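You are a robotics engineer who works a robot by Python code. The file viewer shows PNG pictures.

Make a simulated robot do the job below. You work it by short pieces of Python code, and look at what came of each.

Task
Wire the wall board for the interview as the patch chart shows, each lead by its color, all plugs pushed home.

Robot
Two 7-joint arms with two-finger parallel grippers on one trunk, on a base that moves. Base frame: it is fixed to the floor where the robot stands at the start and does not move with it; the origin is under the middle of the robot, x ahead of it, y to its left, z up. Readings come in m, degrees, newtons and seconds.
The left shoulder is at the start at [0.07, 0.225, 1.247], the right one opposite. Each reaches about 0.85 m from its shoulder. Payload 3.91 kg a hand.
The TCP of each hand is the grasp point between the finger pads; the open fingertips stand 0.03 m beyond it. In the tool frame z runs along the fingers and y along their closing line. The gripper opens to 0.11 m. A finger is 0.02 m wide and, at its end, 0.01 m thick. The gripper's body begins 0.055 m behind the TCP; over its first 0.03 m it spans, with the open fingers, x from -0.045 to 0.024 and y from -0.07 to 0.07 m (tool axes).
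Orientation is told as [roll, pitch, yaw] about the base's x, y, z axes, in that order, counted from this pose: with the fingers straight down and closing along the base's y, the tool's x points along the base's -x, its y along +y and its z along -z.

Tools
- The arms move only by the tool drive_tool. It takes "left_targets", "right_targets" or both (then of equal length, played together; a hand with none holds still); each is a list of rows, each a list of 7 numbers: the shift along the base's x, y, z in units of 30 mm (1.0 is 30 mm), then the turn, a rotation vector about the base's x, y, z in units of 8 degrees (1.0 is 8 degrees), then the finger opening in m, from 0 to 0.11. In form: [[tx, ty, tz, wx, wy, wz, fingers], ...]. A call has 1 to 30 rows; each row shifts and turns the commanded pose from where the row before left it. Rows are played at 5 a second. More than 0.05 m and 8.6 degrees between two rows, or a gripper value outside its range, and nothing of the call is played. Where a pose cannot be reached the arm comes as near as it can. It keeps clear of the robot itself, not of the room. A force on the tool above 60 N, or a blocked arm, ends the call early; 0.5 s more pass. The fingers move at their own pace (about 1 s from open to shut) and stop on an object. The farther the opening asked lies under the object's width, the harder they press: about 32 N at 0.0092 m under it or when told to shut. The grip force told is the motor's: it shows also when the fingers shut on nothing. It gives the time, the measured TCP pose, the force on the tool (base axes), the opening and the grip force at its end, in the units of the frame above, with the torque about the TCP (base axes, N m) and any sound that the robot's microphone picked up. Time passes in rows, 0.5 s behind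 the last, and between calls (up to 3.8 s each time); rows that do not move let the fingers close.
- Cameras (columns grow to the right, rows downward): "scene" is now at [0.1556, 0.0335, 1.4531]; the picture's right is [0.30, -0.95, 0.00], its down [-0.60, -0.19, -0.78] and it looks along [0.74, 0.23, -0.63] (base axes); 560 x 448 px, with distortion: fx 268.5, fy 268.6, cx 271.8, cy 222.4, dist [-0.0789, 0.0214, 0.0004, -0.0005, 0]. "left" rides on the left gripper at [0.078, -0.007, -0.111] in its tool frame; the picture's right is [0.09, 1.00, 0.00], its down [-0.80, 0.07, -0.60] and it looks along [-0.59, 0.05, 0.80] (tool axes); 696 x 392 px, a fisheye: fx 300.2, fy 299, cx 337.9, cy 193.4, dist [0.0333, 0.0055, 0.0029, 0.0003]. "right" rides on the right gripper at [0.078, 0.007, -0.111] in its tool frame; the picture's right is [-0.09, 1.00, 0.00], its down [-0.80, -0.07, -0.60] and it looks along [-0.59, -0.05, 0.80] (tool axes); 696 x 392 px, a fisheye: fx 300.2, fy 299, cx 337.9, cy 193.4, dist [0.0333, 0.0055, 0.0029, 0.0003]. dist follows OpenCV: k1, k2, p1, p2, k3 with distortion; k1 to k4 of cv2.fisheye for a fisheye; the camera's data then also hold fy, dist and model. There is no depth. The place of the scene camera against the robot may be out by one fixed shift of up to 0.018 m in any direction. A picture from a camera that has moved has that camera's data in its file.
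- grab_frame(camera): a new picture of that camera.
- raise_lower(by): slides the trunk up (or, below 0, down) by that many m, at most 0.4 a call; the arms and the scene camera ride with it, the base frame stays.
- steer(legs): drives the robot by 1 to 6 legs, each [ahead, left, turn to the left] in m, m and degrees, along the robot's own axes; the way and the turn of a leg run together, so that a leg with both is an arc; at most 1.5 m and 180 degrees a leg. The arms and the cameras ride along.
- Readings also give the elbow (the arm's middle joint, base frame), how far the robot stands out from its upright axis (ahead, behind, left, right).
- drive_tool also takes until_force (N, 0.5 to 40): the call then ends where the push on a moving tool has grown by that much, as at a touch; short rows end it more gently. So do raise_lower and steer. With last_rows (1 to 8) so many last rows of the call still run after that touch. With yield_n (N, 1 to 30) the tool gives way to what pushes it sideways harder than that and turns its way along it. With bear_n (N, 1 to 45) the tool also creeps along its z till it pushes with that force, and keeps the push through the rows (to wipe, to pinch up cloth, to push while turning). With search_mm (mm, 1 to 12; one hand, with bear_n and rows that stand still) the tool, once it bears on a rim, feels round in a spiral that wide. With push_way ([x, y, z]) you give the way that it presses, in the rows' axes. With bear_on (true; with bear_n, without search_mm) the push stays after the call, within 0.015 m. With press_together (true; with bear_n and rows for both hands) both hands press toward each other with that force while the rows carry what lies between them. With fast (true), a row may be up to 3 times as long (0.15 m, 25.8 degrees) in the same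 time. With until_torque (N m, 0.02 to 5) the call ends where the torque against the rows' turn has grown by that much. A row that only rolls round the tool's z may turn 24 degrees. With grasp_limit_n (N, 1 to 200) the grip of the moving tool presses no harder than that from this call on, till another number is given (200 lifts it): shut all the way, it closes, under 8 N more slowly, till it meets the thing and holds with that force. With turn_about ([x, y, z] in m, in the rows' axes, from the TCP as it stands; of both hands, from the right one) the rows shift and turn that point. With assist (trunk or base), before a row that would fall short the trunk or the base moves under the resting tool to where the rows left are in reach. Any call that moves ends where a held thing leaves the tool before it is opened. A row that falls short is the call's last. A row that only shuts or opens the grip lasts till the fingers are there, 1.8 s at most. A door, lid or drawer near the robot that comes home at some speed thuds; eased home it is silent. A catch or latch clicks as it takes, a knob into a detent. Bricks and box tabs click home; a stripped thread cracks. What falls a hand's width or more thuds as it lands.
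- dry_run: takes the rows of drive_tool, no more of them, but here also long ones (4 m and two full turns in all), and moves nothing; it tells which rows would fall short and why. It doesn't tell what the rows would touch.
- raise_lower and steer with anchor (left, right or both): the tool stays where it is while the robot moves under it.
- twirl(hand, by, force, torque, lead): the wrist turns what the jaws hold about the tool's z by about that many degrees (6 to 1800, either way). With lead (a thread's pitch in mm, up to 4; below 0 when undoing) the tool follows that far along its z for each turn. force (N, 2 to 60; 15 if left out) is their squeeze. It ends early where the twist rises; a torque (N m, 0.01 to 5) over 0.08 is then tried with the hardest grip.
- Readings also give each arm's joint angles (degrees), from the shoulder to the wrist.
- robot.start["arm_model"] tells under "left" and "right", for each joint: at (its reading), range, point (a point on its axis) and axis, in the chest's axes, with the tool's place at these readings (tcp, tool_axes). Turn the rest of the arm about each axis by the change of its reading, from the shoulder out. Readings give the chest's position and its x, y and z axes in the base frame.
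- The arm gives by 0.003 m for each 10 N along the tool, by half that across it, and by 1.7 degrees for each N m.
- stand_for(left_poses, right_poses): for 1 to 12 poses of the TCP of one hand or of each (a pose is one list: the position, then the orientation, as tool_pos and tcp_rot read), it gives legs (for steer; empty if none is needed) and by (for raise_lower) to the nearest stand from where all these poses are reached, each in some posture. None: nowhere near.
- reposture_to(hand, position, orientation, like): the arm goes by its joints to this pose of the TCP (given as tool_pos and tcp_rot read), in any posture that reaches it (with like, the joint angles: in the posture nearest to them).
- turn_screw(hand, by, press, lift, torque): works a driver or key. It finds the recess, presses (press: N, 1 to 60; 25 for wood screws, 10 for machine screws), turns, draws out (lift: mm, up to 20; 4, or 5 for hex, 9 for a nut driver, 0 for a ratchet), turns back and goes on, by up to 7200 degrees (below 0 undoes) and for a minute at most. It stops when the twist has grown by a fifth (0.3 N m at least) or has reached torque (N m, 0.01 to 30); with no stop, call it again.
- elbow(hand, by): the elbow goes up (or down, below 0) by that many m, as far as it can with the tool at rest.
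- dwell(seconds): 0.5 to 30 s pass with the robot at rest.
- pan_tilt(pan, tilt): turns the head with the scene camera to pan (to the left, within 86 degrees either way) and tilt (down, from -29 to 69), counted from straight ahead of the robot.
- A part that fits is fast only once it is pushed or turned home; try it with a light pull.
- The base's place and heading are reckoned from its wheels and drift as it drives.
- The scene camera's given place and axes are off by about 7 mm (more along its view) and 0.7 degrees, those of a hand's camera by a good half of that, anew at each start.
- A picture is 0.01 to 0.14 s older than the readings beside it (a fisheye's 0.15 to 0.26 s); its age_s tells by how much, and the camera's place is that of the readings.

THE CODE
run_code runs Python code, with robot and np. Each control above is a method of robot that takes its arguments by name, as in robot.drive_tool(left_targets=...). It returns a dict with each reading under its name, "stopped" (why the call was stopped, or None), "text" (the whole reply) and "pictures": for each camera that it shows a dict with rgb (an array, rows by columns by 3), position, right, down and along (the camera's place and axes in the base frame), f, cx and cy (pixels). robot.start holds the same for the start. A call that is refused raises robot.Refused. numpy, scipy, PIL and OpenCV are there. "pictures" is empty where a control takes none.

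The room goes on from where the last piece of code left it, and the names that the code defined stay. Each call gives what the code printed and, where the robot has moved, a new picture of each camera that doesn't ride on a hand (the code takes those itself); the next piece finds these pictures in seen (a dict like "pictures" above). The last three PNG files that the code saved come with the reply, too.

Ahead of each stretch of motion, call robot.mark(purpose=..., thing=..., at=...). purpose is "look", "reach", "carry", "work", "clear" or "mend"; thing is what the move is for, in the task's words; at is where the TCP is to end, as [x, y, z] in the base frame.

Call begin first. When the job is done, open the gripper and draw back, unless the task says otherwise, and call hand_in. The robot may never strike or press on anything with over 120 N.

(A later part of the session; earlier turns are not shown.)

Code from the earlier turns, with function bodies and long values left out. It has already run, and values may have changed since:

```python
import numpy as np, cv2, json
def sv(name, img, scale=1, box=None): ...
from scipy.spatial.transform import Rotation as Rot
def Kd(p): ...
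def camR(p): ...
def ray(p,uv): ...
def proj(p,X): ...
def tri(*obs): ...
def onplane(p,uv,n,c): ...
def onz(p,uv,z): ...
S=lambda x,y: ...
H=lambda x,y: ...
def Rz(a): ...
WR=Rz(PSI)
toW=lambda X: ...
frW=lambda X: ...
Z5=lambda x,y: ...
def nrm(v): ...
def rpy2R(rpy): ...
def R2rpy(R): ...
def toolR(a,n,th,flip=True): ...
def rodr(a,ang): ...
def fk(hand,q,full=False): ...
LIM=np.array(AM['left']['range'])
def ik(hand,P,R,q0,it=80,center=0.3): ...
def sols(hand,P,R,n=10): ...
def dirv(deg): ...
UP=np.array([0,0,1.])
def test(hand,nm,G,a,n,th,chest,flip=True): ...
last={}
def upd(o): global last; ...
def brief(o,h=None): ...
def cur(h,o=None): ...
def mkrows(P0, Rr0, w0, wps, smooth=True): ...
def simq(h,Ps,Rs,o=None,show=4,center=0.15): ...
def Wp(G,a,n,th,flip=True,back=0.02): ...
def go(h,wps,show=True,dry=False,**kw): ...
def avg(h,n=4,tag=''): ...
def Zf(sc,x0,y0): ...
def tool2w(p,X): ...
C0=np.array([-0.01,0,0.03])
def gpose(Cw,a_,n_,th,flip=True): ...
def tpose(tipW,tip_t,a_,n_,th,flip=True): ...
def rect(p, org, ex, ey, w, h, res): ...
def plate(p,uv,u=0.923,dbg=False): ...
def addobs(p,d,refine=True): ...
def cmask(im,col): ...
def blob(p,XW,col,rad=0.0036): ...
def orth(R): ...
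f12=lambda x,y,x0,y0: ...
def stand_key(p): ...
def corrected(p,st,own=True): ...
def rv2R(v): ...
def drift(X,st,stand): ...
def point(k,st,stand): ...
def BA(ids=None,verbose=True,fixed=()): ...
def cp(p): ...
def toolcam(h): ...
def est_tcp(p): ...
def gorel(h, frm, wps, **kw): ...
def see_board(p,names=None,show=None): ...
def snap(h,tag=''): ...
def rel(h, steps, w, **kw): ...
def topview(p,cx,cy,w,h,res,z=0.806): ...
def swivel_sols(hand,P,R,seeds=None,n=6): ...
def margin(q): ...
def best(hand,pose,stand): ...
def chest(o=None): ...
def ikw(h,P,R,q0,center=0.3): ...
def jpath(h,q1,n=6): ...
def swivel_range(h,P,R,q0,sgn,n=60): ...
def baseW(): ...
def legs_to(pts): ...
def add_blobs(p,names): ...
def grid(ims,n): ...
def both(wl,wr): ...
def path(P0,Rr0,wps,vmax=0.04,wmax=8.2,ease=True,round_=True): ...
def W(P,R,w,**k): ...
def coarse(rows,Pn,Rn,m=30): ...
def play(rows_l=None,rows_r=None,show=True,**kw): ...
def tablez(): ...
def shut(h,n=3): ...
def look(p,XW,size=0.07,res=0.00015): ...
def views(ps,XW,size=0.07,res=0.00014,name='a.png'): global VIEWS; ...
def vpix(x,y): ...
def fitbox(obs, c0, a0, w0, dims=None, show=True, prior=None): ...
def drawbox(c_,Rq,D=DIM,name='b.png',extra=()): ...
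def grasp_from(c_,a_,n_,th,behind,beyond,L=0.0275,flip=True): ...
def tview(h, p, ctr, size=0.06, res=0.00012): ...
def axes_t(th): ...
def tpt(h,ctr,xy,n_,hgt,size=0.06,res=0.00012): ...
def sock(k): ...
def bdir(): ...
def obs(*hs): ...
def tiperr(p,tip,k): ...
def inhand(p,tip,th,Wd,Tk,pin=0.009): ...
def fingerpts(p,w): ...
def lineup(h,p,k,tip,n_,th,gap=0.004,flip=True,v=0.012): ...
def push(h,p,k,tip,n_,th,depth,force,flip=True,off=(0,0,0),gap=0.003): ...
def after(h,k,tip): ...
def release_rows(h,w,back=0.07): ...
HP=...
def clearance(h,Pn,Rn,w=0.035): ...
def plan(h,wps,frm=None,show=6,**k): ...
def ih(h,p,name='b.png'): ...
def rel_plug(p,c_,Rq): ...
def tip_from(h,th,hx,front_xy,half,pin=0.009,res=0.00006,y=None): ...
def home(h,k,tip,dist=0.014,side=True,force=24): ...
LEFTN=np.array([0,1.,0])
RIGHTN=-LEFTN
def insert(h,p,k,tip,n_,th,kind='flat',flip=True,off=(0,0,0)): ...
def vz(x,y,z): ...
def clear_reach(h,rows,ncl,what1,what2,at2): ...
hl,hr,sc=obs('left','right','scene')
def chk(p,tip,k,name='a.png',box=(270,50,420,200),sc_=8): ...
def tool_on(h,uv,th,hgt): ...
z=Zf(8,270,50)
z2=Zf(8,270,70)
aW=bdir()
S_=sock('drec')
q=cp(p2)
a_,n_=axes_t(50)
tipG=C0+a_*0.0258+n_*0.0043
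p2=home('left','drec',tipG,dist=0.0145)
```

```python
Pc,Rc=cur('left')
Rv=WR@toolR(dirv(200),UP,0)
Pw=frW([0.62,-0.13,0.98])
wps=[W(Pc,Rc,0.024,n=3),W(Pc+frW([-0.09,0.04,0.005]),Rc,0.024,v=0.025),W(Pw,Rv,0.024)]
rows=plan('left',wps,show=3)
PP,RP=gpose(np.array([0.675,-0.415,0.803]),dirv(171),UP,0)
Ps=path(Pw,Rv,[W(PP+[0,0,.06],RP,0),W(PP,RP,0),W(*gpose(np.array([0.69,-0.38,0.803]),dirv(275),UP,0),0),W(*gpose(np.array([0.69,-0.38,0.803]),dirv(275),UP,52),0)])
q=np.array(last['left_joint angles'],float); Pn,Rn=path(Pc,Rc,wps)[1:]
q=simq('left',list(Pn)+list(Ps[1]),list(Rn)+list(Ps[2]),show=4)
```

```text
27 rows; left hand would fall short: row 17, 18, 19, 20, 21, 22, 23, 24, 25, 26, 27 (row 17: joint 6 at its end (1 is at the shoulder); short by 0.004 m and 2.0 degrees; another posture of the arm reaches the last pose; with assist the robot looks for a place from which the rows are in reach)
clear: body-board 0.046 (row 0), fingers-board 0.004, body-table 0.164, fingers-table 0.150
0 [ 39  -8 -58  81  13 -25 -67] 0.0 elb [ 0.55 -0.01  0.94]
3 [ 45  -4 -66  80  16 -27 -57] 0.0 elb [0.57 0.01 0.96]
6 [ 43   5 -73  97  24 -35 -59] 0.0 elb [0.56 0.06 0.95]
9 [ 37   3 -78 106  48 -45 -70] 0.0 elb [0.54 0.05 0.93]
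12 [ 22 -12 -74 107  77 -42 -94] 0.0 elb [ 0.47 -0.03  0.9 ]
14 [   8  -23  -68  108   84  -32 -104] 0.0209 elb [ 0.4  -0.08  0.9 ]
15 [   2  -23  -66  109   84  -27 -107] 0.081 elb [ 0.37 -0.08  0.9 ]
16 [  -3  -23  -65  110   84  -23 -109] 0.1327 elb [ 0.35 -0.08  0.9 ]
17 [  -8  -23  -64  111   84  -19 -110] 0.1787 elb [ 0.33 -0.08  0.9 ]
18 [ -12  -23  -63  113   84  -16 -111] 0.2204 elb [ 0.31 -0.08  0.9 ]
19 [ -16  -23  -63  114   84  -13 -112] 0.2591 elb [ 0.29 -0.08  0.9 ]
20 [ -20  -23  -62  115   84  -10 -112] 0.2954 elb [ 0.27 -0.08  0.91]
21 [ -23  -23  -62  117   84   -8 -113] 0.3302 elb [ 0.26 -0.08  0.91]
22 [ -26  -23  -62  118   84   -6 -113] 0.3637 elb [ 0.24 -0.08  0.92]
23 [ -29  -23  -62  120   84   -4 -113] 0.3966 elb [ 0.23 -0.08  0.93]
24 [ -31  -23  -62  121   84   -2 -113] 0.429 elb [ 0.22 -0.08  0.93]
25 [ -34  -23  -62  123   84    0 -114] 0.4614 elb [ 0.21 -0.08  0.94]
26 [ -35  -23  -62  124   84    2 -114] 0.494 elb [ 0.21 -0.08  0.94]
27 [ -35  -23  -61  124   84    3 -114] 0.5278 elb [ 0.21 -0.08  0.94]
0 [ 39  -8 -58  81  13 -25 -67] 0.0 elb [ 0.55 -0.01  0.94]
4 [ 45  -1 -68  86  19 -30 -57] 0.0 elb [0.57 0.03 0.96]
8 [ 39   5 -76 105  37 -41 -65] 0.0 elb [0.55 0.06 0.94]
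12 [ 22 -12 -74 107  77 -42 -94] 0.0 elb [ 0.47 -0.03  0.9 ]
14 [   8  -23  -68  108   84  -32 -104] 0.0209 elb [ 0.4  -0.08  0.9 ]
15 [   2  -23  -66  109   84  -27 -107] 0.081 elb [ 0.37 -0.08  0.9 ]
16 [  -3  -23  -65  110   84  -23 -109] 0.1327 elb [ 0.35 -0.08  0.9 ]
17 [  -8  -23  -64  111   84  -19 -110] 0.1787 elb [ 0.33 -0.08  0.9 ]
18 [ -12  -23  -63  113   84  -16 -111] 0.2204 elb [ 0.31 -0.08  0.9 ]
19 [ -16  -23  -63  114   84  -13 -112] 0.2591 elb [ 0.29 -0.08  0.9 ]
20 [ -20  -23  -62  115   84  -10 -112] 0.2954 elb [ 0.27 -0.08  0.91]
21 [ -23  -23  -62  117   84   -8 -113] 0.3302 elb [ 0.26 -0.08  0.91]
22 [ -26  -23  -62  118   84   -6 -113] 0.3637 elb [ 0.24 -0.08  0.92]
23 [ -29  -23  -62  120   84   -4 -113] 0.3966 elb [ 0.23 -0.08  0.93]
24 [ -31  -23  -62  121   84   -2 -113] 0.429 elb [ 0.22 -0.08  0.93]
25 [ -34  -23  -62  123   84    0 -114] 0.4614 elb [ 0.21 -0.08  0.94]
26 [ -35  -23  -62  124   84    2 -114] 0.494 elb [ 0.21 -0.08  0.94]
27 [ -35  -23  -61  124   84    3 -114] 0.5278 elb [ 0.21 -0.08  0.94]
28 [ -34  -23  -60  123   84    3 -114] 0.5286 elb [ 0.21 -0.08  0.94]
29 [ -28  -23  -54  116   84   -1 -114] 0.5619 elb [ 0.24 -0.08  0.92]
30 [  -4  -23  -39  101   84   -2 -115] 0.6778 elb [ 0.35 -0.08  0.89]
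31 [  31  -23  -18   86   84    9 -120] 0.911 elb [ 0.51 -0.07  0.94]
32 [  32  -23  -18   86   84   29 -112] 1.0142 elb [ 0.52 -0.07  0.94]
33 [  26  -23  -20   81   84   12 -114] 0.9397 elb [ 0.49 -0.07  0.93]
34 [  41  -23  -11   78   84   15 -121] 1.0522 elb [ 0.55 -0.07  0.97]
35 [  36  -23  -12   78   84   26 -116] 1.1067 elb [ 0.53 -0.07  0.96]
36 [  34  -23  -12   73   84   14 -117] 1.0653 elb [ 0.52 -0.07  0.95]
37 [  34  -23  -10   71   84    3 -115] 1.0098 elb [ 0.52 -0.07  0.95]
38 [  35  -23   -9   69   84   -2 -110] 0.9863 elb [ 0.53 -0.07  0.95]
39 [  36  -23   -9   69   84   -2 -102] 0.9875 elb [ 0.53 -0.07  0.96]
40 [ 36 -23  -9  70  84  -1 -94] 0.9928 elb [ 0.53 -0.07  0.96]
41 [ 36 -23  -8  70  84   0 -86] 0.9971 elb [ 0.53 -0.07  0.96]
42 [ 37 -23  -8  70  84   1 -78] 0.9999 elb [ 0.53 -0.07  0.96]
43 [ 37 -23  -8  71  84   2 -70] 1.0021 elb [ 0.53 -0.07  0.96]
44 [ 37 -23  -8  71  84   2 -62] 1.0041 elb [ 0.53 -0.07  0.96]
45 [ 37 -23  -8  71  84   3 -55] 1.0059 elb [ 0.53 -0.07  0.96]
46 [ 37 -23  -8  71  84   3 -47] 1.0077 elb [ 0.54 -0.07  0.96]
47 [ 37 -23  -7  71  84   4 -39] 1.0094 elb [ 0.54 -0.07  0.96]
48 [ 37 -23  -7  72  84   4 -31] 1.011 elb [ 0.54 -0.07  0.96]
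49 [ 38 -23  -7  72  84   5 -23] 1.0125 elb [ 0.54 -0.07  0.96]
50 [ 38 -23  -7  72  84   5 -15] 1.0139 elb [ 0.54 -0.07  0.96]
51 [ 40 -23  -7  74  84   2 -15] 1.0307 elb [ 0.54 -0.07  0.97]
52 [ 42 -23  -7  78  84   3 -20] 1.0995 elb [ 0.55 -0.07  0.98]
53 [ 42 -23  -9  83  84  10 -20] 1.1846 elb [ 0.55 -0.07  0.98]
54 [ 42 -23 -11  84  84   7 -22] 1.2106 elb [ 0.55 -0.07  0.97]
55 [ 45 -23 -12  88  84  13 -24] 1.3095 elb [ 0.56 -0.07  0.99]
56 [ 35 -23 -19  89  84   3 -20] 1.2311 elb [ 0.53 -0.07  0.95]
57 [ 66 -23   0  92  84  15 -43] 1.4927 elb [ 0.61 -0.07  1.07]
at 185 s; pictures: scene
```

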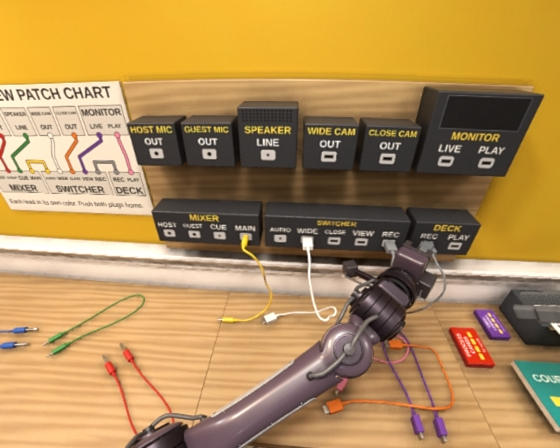

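```python
print(LIM.T); st=(0.283,-0.168,0,1.168); print(baseW(),chest()[0])
for h in ('left','right'):
    for ang in (171,200,230,260,275,140,110,90):
        out=[]
        for th,fl in ((-20,True),(0,True),(20,True),(50,True),(0,False),(30,False)):
            out.append((th,fl)+best(h,gpose(np.array([0.675,-0.415,0.803]),dirv(ang),UP,th,fl),st))
        print(h,ang,out)
```

```text
[[ -66.  -23. -147.    2.  -84. -115. -172.]
 [ 170.  147.  147.  144.   84.  115.  172.]]
(array([ 0.2829, -0.1679]), np.float64(0.09999999999999964)) [ 0.3201 -0.1023  1.1656]
left 171 [(-20, True, 2, [27, -21, -68, 77, 3, -96, 58]), (0, True, -99, None), (20, True, -99, None), (50, True, -99, None), (0, False, -99, None), (30, False, -99, None)]
left 200 [(-20, True, -99, None), (0, True, -99, None), (20, True, -99, None), (50, True, -99, None), (0, False, -99, None), (30, False, -99, None)]
left 230 [(-20, True, -99, None), (0, True, -99, None), (20, True, -99, None), (50, True, 11, [85, -11, -119, 58, -25, 49, -127]), (0, False, -99, None), (30, False, 4, [84, -19, -105, 53, -59, 28, 38])]
left 260 [(-20, True, -99, None), (0, True, -99, None), (20, True, 5, [87, -17, -104, 66, -57, 8, -104]), (50, True, 29, [71, 6, -97, 82, -33, 7, -120]), (0, False, -99, None), (30, False, 15, [73, -7, -90, 72, -59, -4, 63])]
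left 275 [(-20, True, -99, None), (0, True, -99, None), (20, True, 7, [83, -16, -99, 69, -61, -4, -91]), (50, True, 32, [63, 9, -92, 90, -32, -13, -114]), (0, False, -99, None), (30, False, 17, [67, -5, -85, 77, -60, -19, 75])]
left 140 [(-20, True, 4, [64, -18, -82, 71, -79, -43, 128]), (0, True, -99, None), (20, True, -99, None), (50, True, -99, None), (0, False, -99, None), (30, False, -99, None)]
left 110 [(-20, True, 11, [71, -12, -88, 74, -70, -23, 98]), (0, True, -99, None), (20, True, -99, None), (50, True, -99, None), (0, False, -99, None), (30, False, -99, None)]
left 90 [(-20, True, 11, [76, -11, -92, 70, -66, -10, 78]), (0, True, -99, None), (20, True, -99, None), (50, True, -99, None), (0, False, -99, None), (30, False, -99, None)]
right 171 [(-20, True, 9, [-19, 19, -13, 135, 38, -95, -8]), (0, True, 7, [-57, 134, 33, 122, -52, 4, 165]), (20, True, 3, [-63, 143, 34, 104, -56, 31, 157]), (50, True, -99, None), (0, False, 4, [86, 61, -100, 119, -79, -8, -24]), (30, False, 3, [99, 40, -124, 89, -81, 32, -38])]
right 200 [(-20, True, 12, [29, 78, -47, 131, -64, -28, 110]), (0, True, 10, [-55, 135, 30, 122, -50, 4, 135]), (20, True, 0, [99, 42, -118, 100, -83, 15, 125]), (50, True, -99, None), (0, False, 4, [86, 62, -100, 118, -79, -8, -54]), (30, False, 2, [103, 29, -131, 91, -81, 30, -58])]
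right 230 [(-20, True, 18, [31, 81, -48, 126, -61, -12, 75]), (0, True, 11, [-54, 136, 28, 121, -48, 5, 105]), (20, True, 1, [102, 37, -123, 105, -82, 8, 104]), (50, True, -99, None), (0, False, 4, [86, 62, -100, 118, -79, -8, -85]), (30, False, 2, [106, 23, -133, 98, -81, 20, -75])]
right 260 [(-20, True, 17, [57, 77, -71, 116, -66, 2, 45]), (0, True, 4, [85, 62, -99, 117, -80, -8, 64]), (20, True, 2, [104, 36, -124, 112, -82, -2, 83]), (50, True, 0, [105, -4, -145, 95, -84, 20, 93]), (0, False, 5, [87, 62, -101, 117, -78, -7, -116]), (30, False, 3, [108, 21, -134, 108, -80, 6, -91])]
right 275 [(-20, True, 13, [66, 73, -80, 111, -70, 6, 31]), (0, True, 4, [85, 62, -99, 116, -79, -8, 49]), (20, True, 2, [103, 38, -123, 116, -82, -8, 71]), (50, True, 0, [106, -4, -144, 104, -84, 8, 91]), (0, False, 6, [88, 62, -103, 116, -78, -7, -131]), (30, False, 4, [108, 22, -134, 114, -80, -3, -99])]
right 140 [(-20, True, 12, [-11, 31, -22, 132, 21, -103, 51]), (0, True, 0, [93, 59, -109, 119, -75, -6, -171]), (20, True, -99, None), (50, True, 0, [91, 41, -124, 70, -84, 58, 146]), (0, False, 12, [100, 58, -117, 119, -71, -4, 10]), (30, False, 5, [90, 55, -109, 94, -78, 28, -13])]
right 110 [(-20, True, 5, [104, 36, -125, 120, -79, -13, -118]), (0, True, 7, [91, 58, -106, 118, -77, -6, -142]), (20, True, 13, [82, 68, -97, 110, -71, 11, -159]), (50, True, -99, None), (0, False, 5, [87, 59, -101, 117, -79, -7, 38]), (30, False, 13, [75, 69, -90, 104, -70, 21, 14])]
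right 90 [(-20, True, 5, [104, 32, -126, 114, -79, -4, -102]), (0, True, 6, [90, 58, -104, 117, -77, -7, -122]), (20, True, 16, [70, 73, -84, 115, -68, 5, -140]), (50, True, 16, [53, 80, -77, 103, -50, 36, -156]), (0, False, 5, [87, 58, -101, 117, -79, -7, 58]), (30, False, 20, [56, 77, -71, 112, -63, 13, 32])]
at 185 s; pictures: none, as the robot has not moved
```

```python
import time; t0=time.time()
for zc in (1.25,1.32,1.39):
  st=(0.283,-0.168,0,zc)
  for h,angs in (('left',(171,230,275)),('right',(171,130,90))):
    for ang in angs:
        out=[]
        for th,fl in ((-25,True),(0,True),(50,True)):
            out.append((th,)+best(h,gpose(np.array([0.675,-0.415,0.803]),dirv(ang),UP,th,fl),st))
        print(zc,h,ang,out)
print(time.time()-t0)
```

```text
1.25 left 171 [(-25, 6, [28, -17, -76, 69, -4, -83, 73]), (0, -99, None), (50, -99, None)]
1.25 left 230 [(-25, -99, None), (0, -99, None), (50, 5, [74, -18, -129, 42, -17, 53, -128])]
1.25 left 275 [(-25, -99, None), (0, -99, None), (50, 29, [57, 7, -98, 79, -23, -9, -122])]
1.25 right 171 [(-25, 19, [-3, 59, -31, 124, -49, -58, 112]), (0, 9, [-10, 7, -5, 115, 22, -105, -7]), (50, -99, None)]
1.25 right 130 [(-25, 22, [-3, 40, -42, 120, 29, -93, 70]), (0, 9, [-9, 9, -8, 114, 28, -106, 32]), (50, 0, [70, 42, -105, 59, -83, 47, 148])]
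1.25 right 90 [(-25, 5, [89, 25, -126, 101, -79, -14, -102]), (0, 13, [73, 55, -100, 108, -70, -16, -129]), (50, 12, [55, 72, -91, 92, -40, 36, -160])]
1.32 left 171 [(-25, 3, [26, -19, -80, 56, 4, -72, 69]), (0, -99, None), (50, -99, None)]
1.32 left 230 [(-25, -99, None), (0, -99, None), (50, -99, None)]
1.32 left 275 [(-25, -99, None), (0, -99, None), (50, 25, [51, 2, -103, 66, -16, -2, -127])]
1.32 right 171 [(-25, 29, [0, 59, -46, 114, -22, -55, 94]), (0, 21, [-11, 3, -5, 104, 31, -94, -16]), (50, -99, None)]
1.32 right 130 [(-25, 33, [-5, 34, -44, 107, 37, -82, 63]), (0, 21, [-11, 1, -2, 105, 16, -93, 36]), (50, 6, [65, 30, -115, 39, -78, 57, 141])]
1.32 right 90 [(-25, 14, [0, 21, -27, 98, -19, -100, 136]), (0, 21, [63, 52, -99, 98, -62, -21, -137]), (50, 13, [56, 64, -105, 81, -27, 40, -159])]
1.39 left 171 [(-25, -99, None), (0, -99, None), (50, -99, None)]
1.39 left 230 [(-25, -99, None), (0, -99, None), (50, -99, None)]
1.39 left 275 [(-25, -99, None), (0, -99, None), (50, 17, [45, -6, -107, 47, -11, 7, -130])]
1.39 right 171 [(-25, 42, [-1, 51, -51, 101, -7, -50, 79]), (0, 28, [-8, 6, 6, 90, -42, -80, 45]), (50, 1, [36, 3, 6, 22, 2, -108, 1])]
1.39 right 130 [(-25, 45, [-9, 23, -39, 94, 37, -69, 57]), (0, 27, [-8, 5, 5, 90, -36, -81, 81]), (50, 4, [28, 1, 28, 37, 30, -110, -3])]
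1.39 right 90 [(-25, 26, [6, 18, -45, 81, 45, -89, 88]), (0, 28, [56, 46, -102, 87, -52, -21, -144]), (50, 21, [55, 52, -118, 66, -8, 46, -151])]
2.4709739685058594
at 185 s; pictures: none, as the robot has not moved
```

```python
def TIP(th,hx=0.006,af=0.0255):
    a_,n_=axes_t(th); return C0+a_*af+n_*hx
def INS(k,n,th=50,back=0.0): return tpose(sock(k)+bdir()*(0.009-back),TIP(th),bdir(),n,th)
G=lambda u,v,ang,th,fl=True: gpose(np.array([u,v,0.803]),dirv(ang),UP,th,fl)
T={'O1':('right',G(.80,-.425,90,50)),'close':('right',INS('close',UP)),'Pg':('right',G(.67,-.415,171,-25)),'Pt':('right',G(.70,-.34,265,-25)),'Pl':('left',G(.70,-.34,265,50)),
'view':('left',INS('view',LEFTN,53)),'live':('left',INS('live',LEFTN)),'O2':('right',G(.69,-.26,115,50)),'ccam':('right',INS('closecam',UP)),'Pk':('right',G(.725,-.285,140,-10)),'Pk90':('right',G(.70,-.42,85,50)),
'mplay':('right',INS('mplay',RIGHTN)),'dplay':('right',INS('dplay',RIGHTN)),'Wg':('left',G(.83,-.07,115,-45)),'Wt':('right',G(.72,-.15,85,50)),'wcam':('right',INS('widecam',UP)),'Yt':('right',G(.765,-.07,80,50)),'audio':('right',INS('audio',UP))}
print('                         ',' '.join('%5s'%k for k in T))
for st in [(0.283,-0.168,0,1.168),(0.283,-0.168,0,1.25),(0.283,-0.168,0,1.32),(0.33,-0.168,0,1.28),(0.33,-0.27,0,1.28),(0.33,-0.27,15,1.28),(0.35,-0.35,15,1.28)]:
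    print('%-25s'%(st,),' '.join('%5d'%best(h,p,st)[0] for h,p in T.values()))
```

```text
O1 close    Pg    Pt    Pl  view  live    O2  ccam    Pk  Pk90 mplay dplay    Wg    Wt  wcam    Yt audio
(0.283, -0.168, 0, 1.168)    21    19     8    20    42    44    27    18     4    16    20    45    50    38    38     5    49    18
(0.283, -0.168, 0, 1.25)     25    32    18    26    38    41    27    15     7    20    16    44    57    43    37     7    46    28
(0.283, -0.168, 0, 1.32)     20    37    29    31    33    37    26    17    16    26    17    47    57    46    34    15    42    38
(0.33, -0.168, 0, 1.28)      19    27    16    31    40    42    29    11     6    19    13    36    52    47    33     7    42    26
(0.33, -0.27, 0, 1.28)       24    26    21    29    32    37    33    21     7    17    21    25    41    47    40     7    34    21
(0.33, -0.27, 15, 1.28)      22    21    14    26    34    43    29    17     0    15    24    18    35    38    38     3    47    17
(0.35, -0.35, 15, 1.28)      27    15    17    27    28    40    33    25     2    14    25     7    26    36    43     3    39    16
at 185 s; pictures: none, as the robot has not moved
```

```python
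Pc,Rc=cur('left')
Rv=WR@toolR(dirv(-65),UP,50)
Pw=frW([0.66,-0.09,0.92])
wps=[W(Pc,Rc,0.024,n=3),W(Pc+frW([-0.09,0.04,0.005]),Rc,0.024,v=0.025),W(frW([0.71,-0.27,1.02]),rv2R(0.4*Rot.from_matrix(Rv@Rc.T).as_rotvec())@Rc,0.024),W(Pw,Rv,0.024)]
rows=plan('left',wps,show=3)
```

```text
20 rows; every row is in reach
clear: body-board 0.046 (row 0), fingers-board 0.004, body-table 0.121, fingers-table 0.093
0 [ 39  -8 -58  81  13 -25 -67] 0.0 elb [ 0.55 -0.01  0.94]
3 [ 45  -4 -66  80  16 -27 -57] 0.0 elb [0.57 0.01 0.96]
6 [ 43   5 -73  98  25 -35 -60] 0.0 elb [0.56 0.06 0.95]
9 [ 43  21 -74 115  15 -36 -64] 0.0 elb [0.55 0.14 0.96]
12 [ 45  40 -69 129  -6 -30 -66] 0.0 elb [0.53 0.23 1.  ]
15 [ 46  56 -65 134 -21 -18 -76] 0.0 elb [0.49 0.29 1.05]
18 [ 46  68 -63 137 -32 -10 -94] 0.0 elb [0.45 0.32 1.09]
20 [  45   75  -62  138  -37   -8 -108] 0.0 elb [0.42 0.34 1.11]
at 185 s; pictures: scene
```

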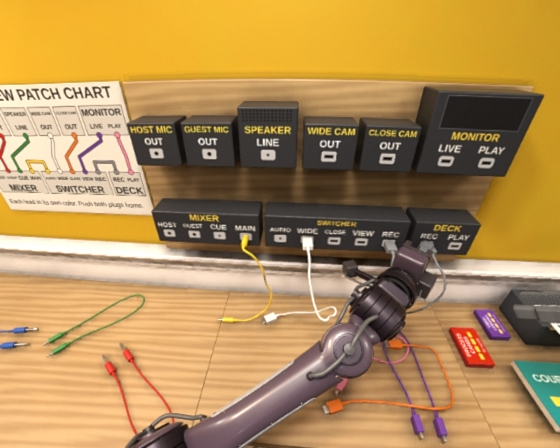

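```python
Rv=WR@toolR(dirv(-80),UP,50); Pw=frW([0.68,-0.11,0.91])
wps=[W(Pc,Rc,0.024,n=3),W(Pc+frW([-0.09,0.04,0.005]),Rc,0.024,v=0.025),W(frW([0.72,-0.27,1.02]),rv2R(0.4*Rot.from_matrix(Rv@Rc.T).as_rotvec())@Rc,0.024),W(Pw,Rv,0.024)]
rows=path(Pc,Rc,wps)[0]
robot.mark(purpose='clear',thing='gray plug in DECK REC',at=list(map(float,Pw)))
o=play(rows_l=rows[:7])
hl,hr,sc=snap('left'),snap('right'),snap('scene')
sv('a.png',sc['rgb'],5,(220,190,500,448)); sv('b.png',hl['rgb'],2); sv('c.png',hr['rgb'],2)
```

```text
t=187.6 stopped=None
 left W=[ 0.7799 -0.3793  1.0419] rpy=[89.9, 0.1, -116.2] F=[ 0.4 -0.3 -0.4] M=[0.   0.01 0.01] w=0.0243 g=0.0 q=[25, 0, -61, 105, 21, -33, -80]
 left joints allow a turn about the tool's z of: [230.0, -30.0]
at 188 s; pictures: scene, a.png, b.png, c.png
```

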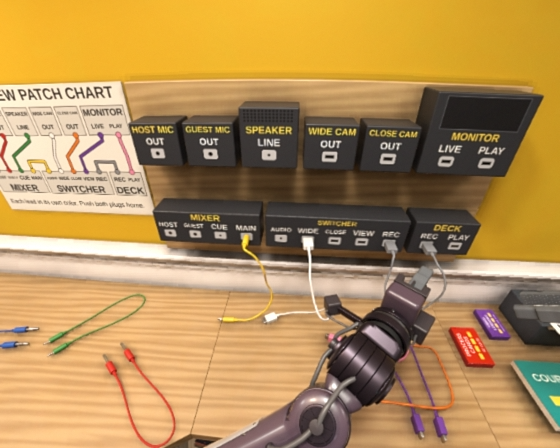

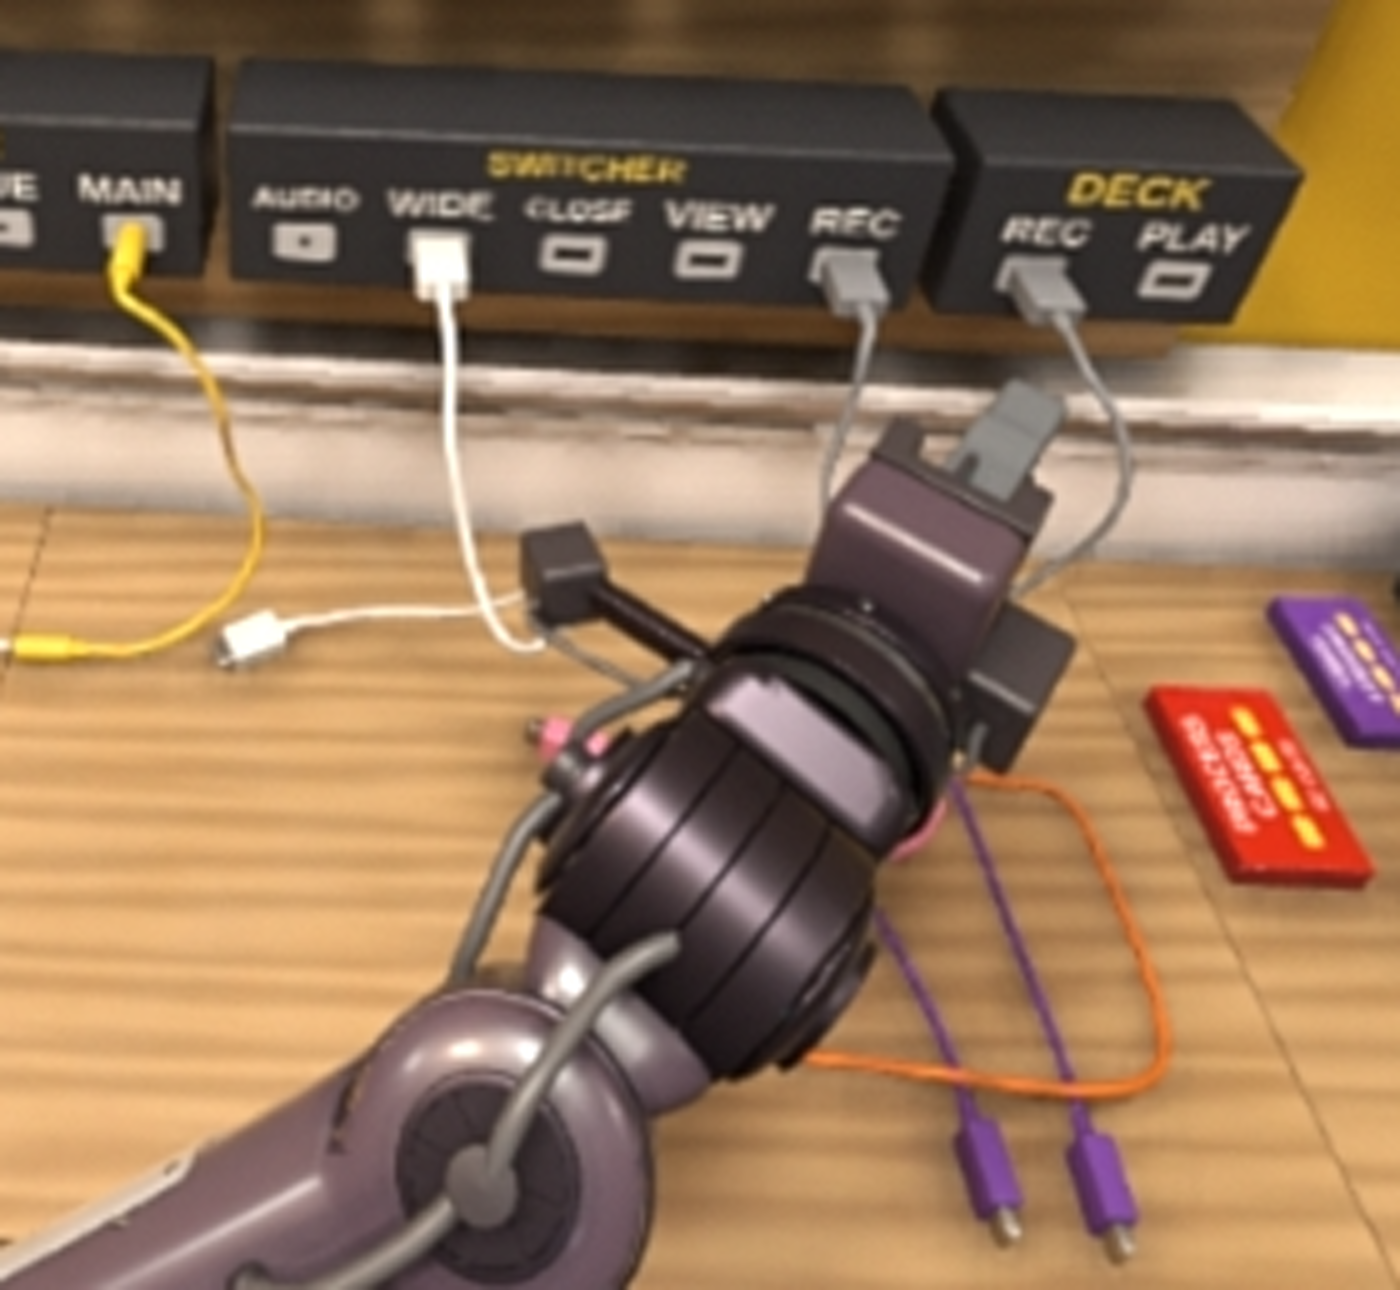

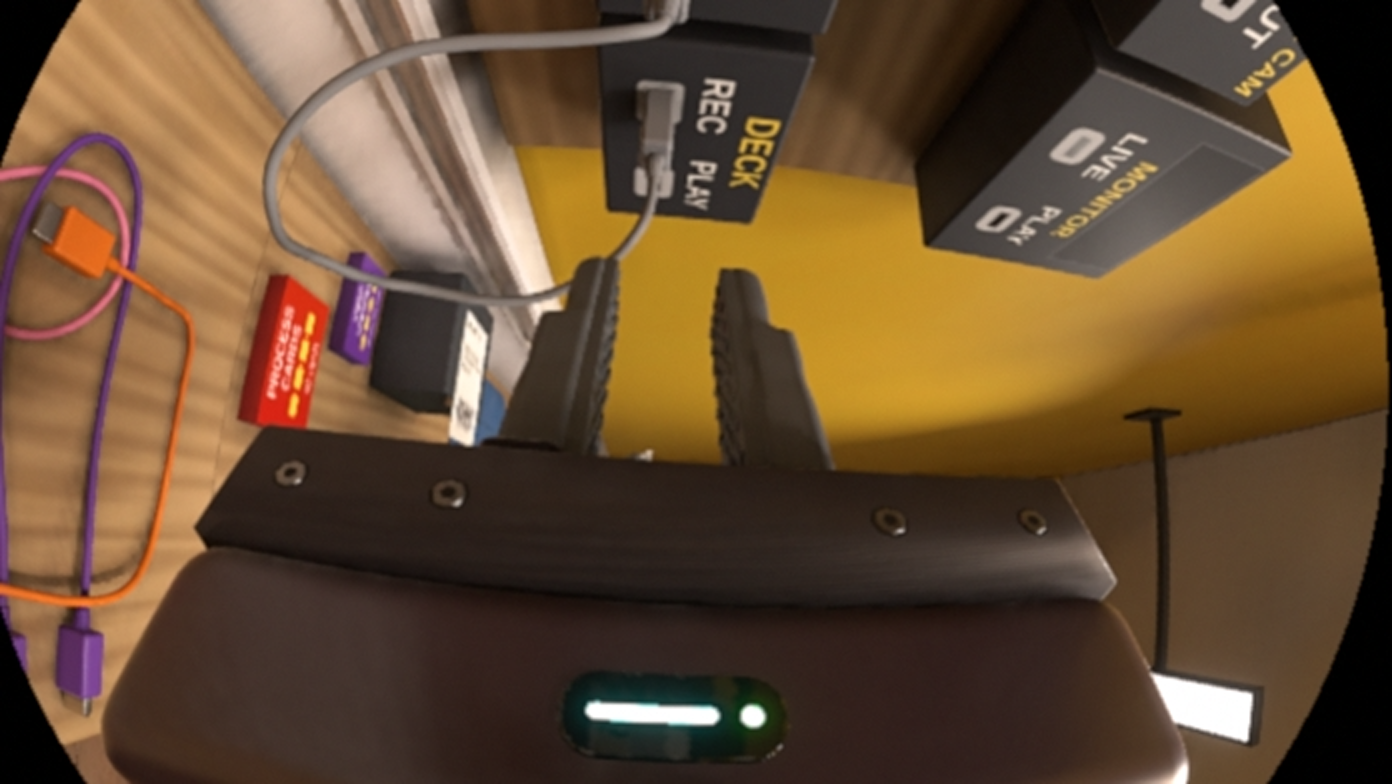

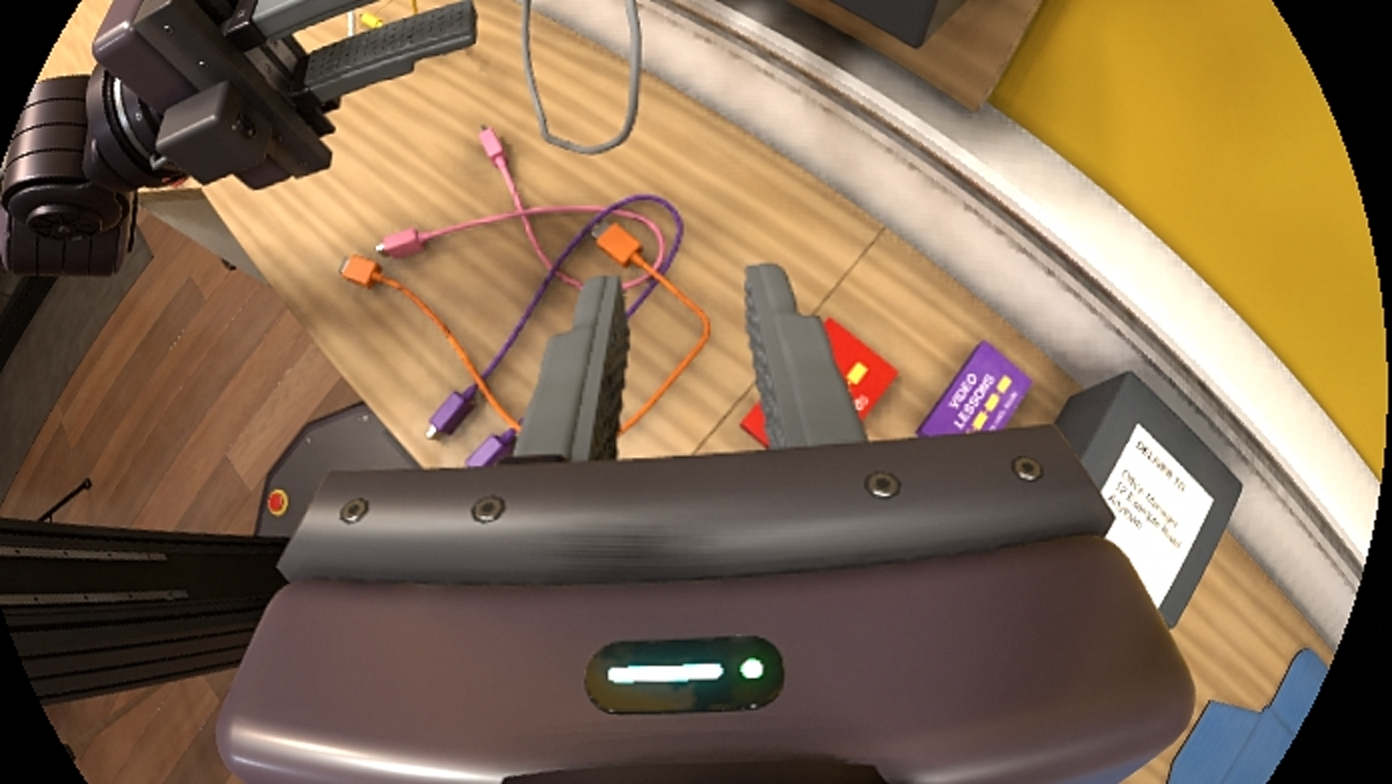

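```python
hl,hr,sc=obs('left','right','scene'); ql,qr,qs=cp(hl),cp(hr),cp(sc)
def curve(p1,pts1,p2,pts2):
    pts2=np.array(pts2,float); t=np.linspace(0,len(pts2)-1,300); D=np.c_[np.interp(t,range(len(pts2)),pts2[:,0]),np.interp(t,range(len(pts2)),pts2[:,1])]
    r2=ray(p2,D); b=p2['position']-p1['position']; out=[]
    for uv in pts1:
        r1=ray(p1,uv); n=nrm(np.cross(b,r1)); e=r2@n; i=np.abs(e).argmin(); X,_=tri((p1,uv),(p2,D[i])); out.append(toW(X)); print(np.round(uv),np.round(toW(X),3),round(float(abs(e[i]))*300,1))
    return np.array(out)
curve(ql,[H(500,302),H(400,285),H(300,255)],qr,[H(630,0),H(637,50),H(632,120),H(615,145),H(590,152)])
curve(ql,[H(270,190),H(300,115),H(380,65),H(450,45)],qr,[H(590,152),H(548,138),H(532,80),H(526,0)])
views([ql,qr,qs],[0.80,-0.42,0.806],0.09,0.00016)
```

```text
[['live', 'mplay'], [], ['host', 'guest', 'cue', 'audio', 'close', 'view', 'dplay', 'hostmic', 'guestmic', 'speaker', 'widecam', 'closecam', 'live', 'mplay']]
[250. 151.] [ 0.822 -0.459  0.982] 0.0
[200. 142.] [ 0.818 -0.438  0.95 ] 0.0
[150. 127.] [ 0.822 -0.417  0.922] 5.3
[135.  95.] [ 0.823 -0.382  0.928] 0.0
[150.  57.] [ 0.835 -0.365  0.943] 0.1
[190.  32.] [ 0.845 -0.359  0.966] 0.0
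[225.  22.] [ 0.851 -0.359  0.983] 0.1
at 188 s; pictures: a.png
```

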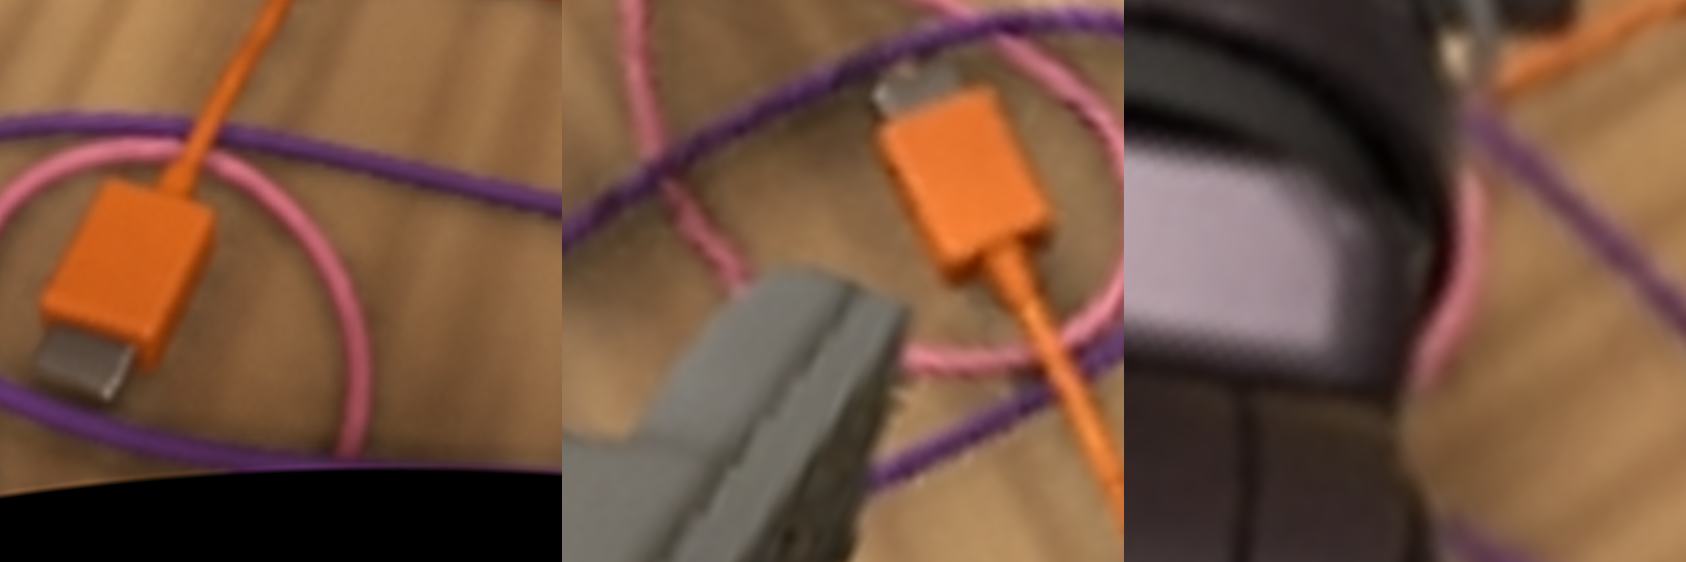

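```python
cO,RO=fitbox([((-1,1,-1),(105,181)),((-1,-1,-1),(215,205)),((1,1,-1),(40,300)),((1,-1,-1),(152,335)),((1,-1,1),(153,366)),
 ((1,-1,-1),(878,124)),((1,1,-1),(990,86)),((-1,-1,-1),(947,258)),((-1,1,-1),(1053,217))],np.array([0.8,-0.42,0.806]),dirv(90),[1,0,0.])
angO=np.degrees(np.arctan2(RO[1,0],RO[0,0])); print(angO)
for xy in [(1110,130),(1120,270),(1060,340),(930,360),(700,230)]: print('pink',vz(*xy,0.802))
for th in (50,55):
    P,R=grasp_from(cO,dirv(angO),UP,th,0.0165,0.003,L=0.027); print(th,toW(P),'cam',toW(P+R@[0.078,0,-0.111]),'wing',toW(P+R@[0.024,0.07,-0.055]),toW(P+R@[0.024,0.07,-0.10]))
print(HP)
```

```text
c [ 0.8235 -0.4133  0.8063] a [0.012  0.9999 0.0102] w [ 0.9989 -0.0116 -0.0446] dims [0.027  0.0194 0.011 ] rms 0.7973196046270482
89.30978048044854
pink [ 0.853  -0.4112  0.802 ]
pink [ 0.8425 -0.4351  0.802 ]
pink [ 0.8281 -0.4423  0.802 ]
pink [ 0.8076 -0.4368  0.802 ]
pink [ 0.7835 -0.4001  0.802 ]
50 [ 0.8232 -0.4328  0.8303] cam [ 0.8228 -0.4677  0.9614] wing [ 0.8929 -0.4604  0.884 ] [ 0.8925 -0.4949  0.9129]
55 [ 0.8232 -0.4351  0.8287] cam [ 0.8226 -0.4813  0.9563] wing [ 0.8928 -0.4673  0.8799] [ 0.8924 -0.5041  0.9057]
[[-0.024 -0.07  -0.055]
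 [-0.024 -0.07  -0.1  ]
 [-0.024  0.07  -0.055]
 [-0.024  0.07  -0.1  ]
 [ 0.024 -0.07  -0.055]
 [ 0.024 -0.07  -0.1  ]
 [ 0.024  0.07  -0.055]
 [ 0.024  0.07  -0.1  ]
 [-0.045 -0.025 -0.055]
 [-0.045 -0.025 -0.1  ]
 [-0.045  0.025 -0.055]
 [-0.045  0.025 -0.1  ]
 [ 0.098 -0.02  -0.111]
 [ 0.098  0.02  -0.111]
 [ 0.073 -0.02  -0.093]
 [ 0.073  0.02  -0.093]
 [ 0.088 -0.02  -0.133]
 [ 0.088  0.02  -0.133]
 [ 0.1   -0.02  -0.099]
 [ 0.1    0.02  -0.099]]
at 188 s; pictures: b.png
```

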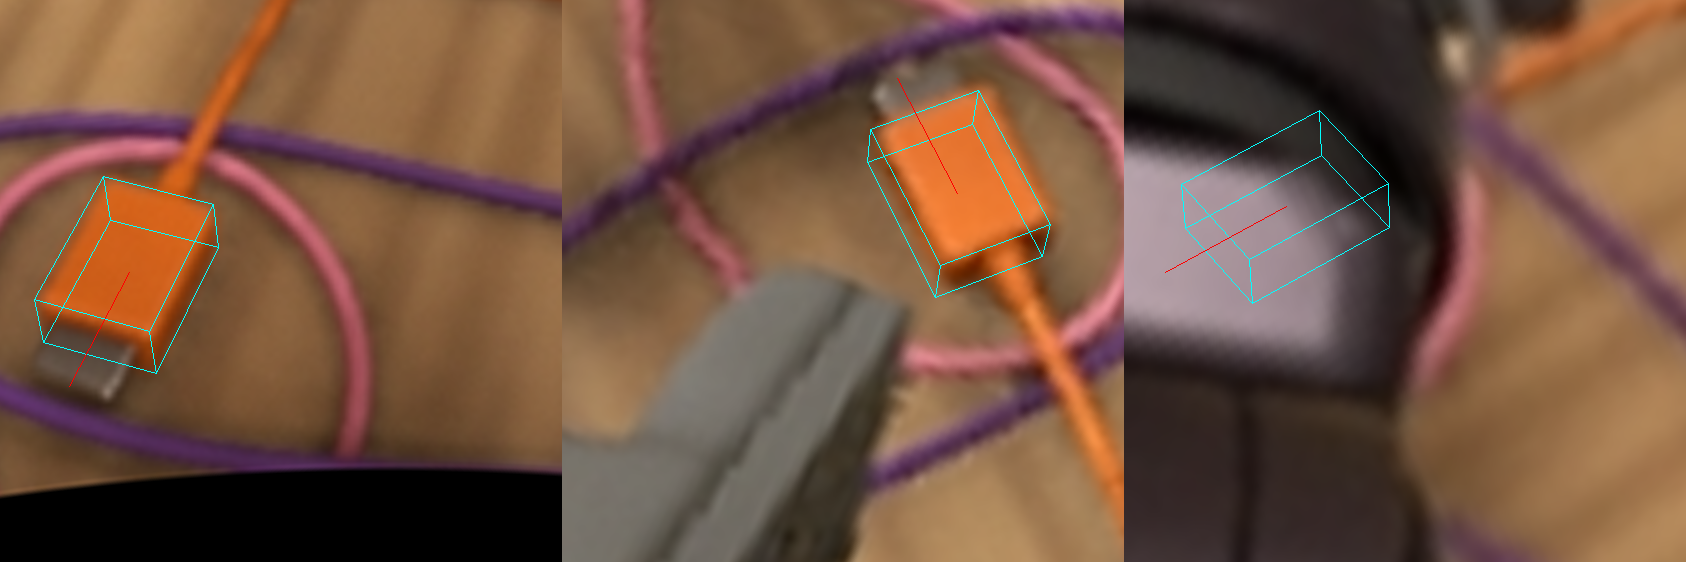

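```python
thO=55
PO,ROg=grasp_from(cO,dirv(angO),UP,thO,0.0165,0.003,L=0.027)
rr=plan('right',[W(PO+frW([-0.012,-0.035,0.04]),ROg,0.029,v=0.03)],frm=est_tcp(hr),show=3)
rl=rows[7:]
robot.mark(purpose='reach',thing='orange lead, first plug',at=list(map(float,PO)))
rr0=[[0,0,0,0,0,0,0.032]]*(len(rl)-len(rr))+rr
o=play(rows_l=rl,rows_r=rr0)
hl,hr,sc=obs('left','right','scene'); ql,qr,qs=cp(hl),cp(hr),cp(sc)
views([qr,ql,qs],cO,0.07,0.00012); sv('b.png',hr['rgb'],2); sv('c.png',hl['rgb'],2)
```

```text
8 rows; every row is in reach
clear: body-board 0.048 (row 7), fingers-board 0.094, body-table 0.063, fingers-table 0.043
0 [ 116  102 -100  111  -62   27 -114] 0.0 elb [ 0.32 -0.7   1.14]
3 [  84   91  -86  101  -50   38 -127] 0.0 elb [ 0.37 -0.7   1.16]
6 [  77   74  -87   84  -55   46 -148] 0.0 elb [ 0.45 -0.68  1.14]
8 [  84   61 -105   70  -53   57 -159] 0.0 elb [ 0.52 -0.65  1.14]
t=191.5 stopped=None
 left W=[ 0.6785 -0.1077  0.9113] rpy=[0.5, 50.3, 113.8] F=[-0.6  0.  -0.2] M=[ 0.01 -0.    0.  ] w=0.0243 g=0.0 q=[46, 64, -58, 127, -48, 4, -119]
 right W=[ 0.8109 -0.4678  0.8672] rpy=[-0.2, 55.0, -77.5] F=[ 0.6 -0.2  0. ] M=[-0.01 -0.04  0.02] w=0.0288 g=0.0 q=[98, 61, -127, 76, -31, 61, -143]
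 left joints allow a turn about the tool's z of: [50.0, -300.0] | right joints allow a turn about the tool's z of: [350.0, -40.0]
[[], [], ['host', 'guest', 'cue', 'audio', 'close', 'view', 'dplay', 'hostmic', 'guestmic', 'speaker', 'widecam', 'closecam', 'live', 'mplay']]
at 192 s; pictures: scene, a.png, b.png, c.png
```

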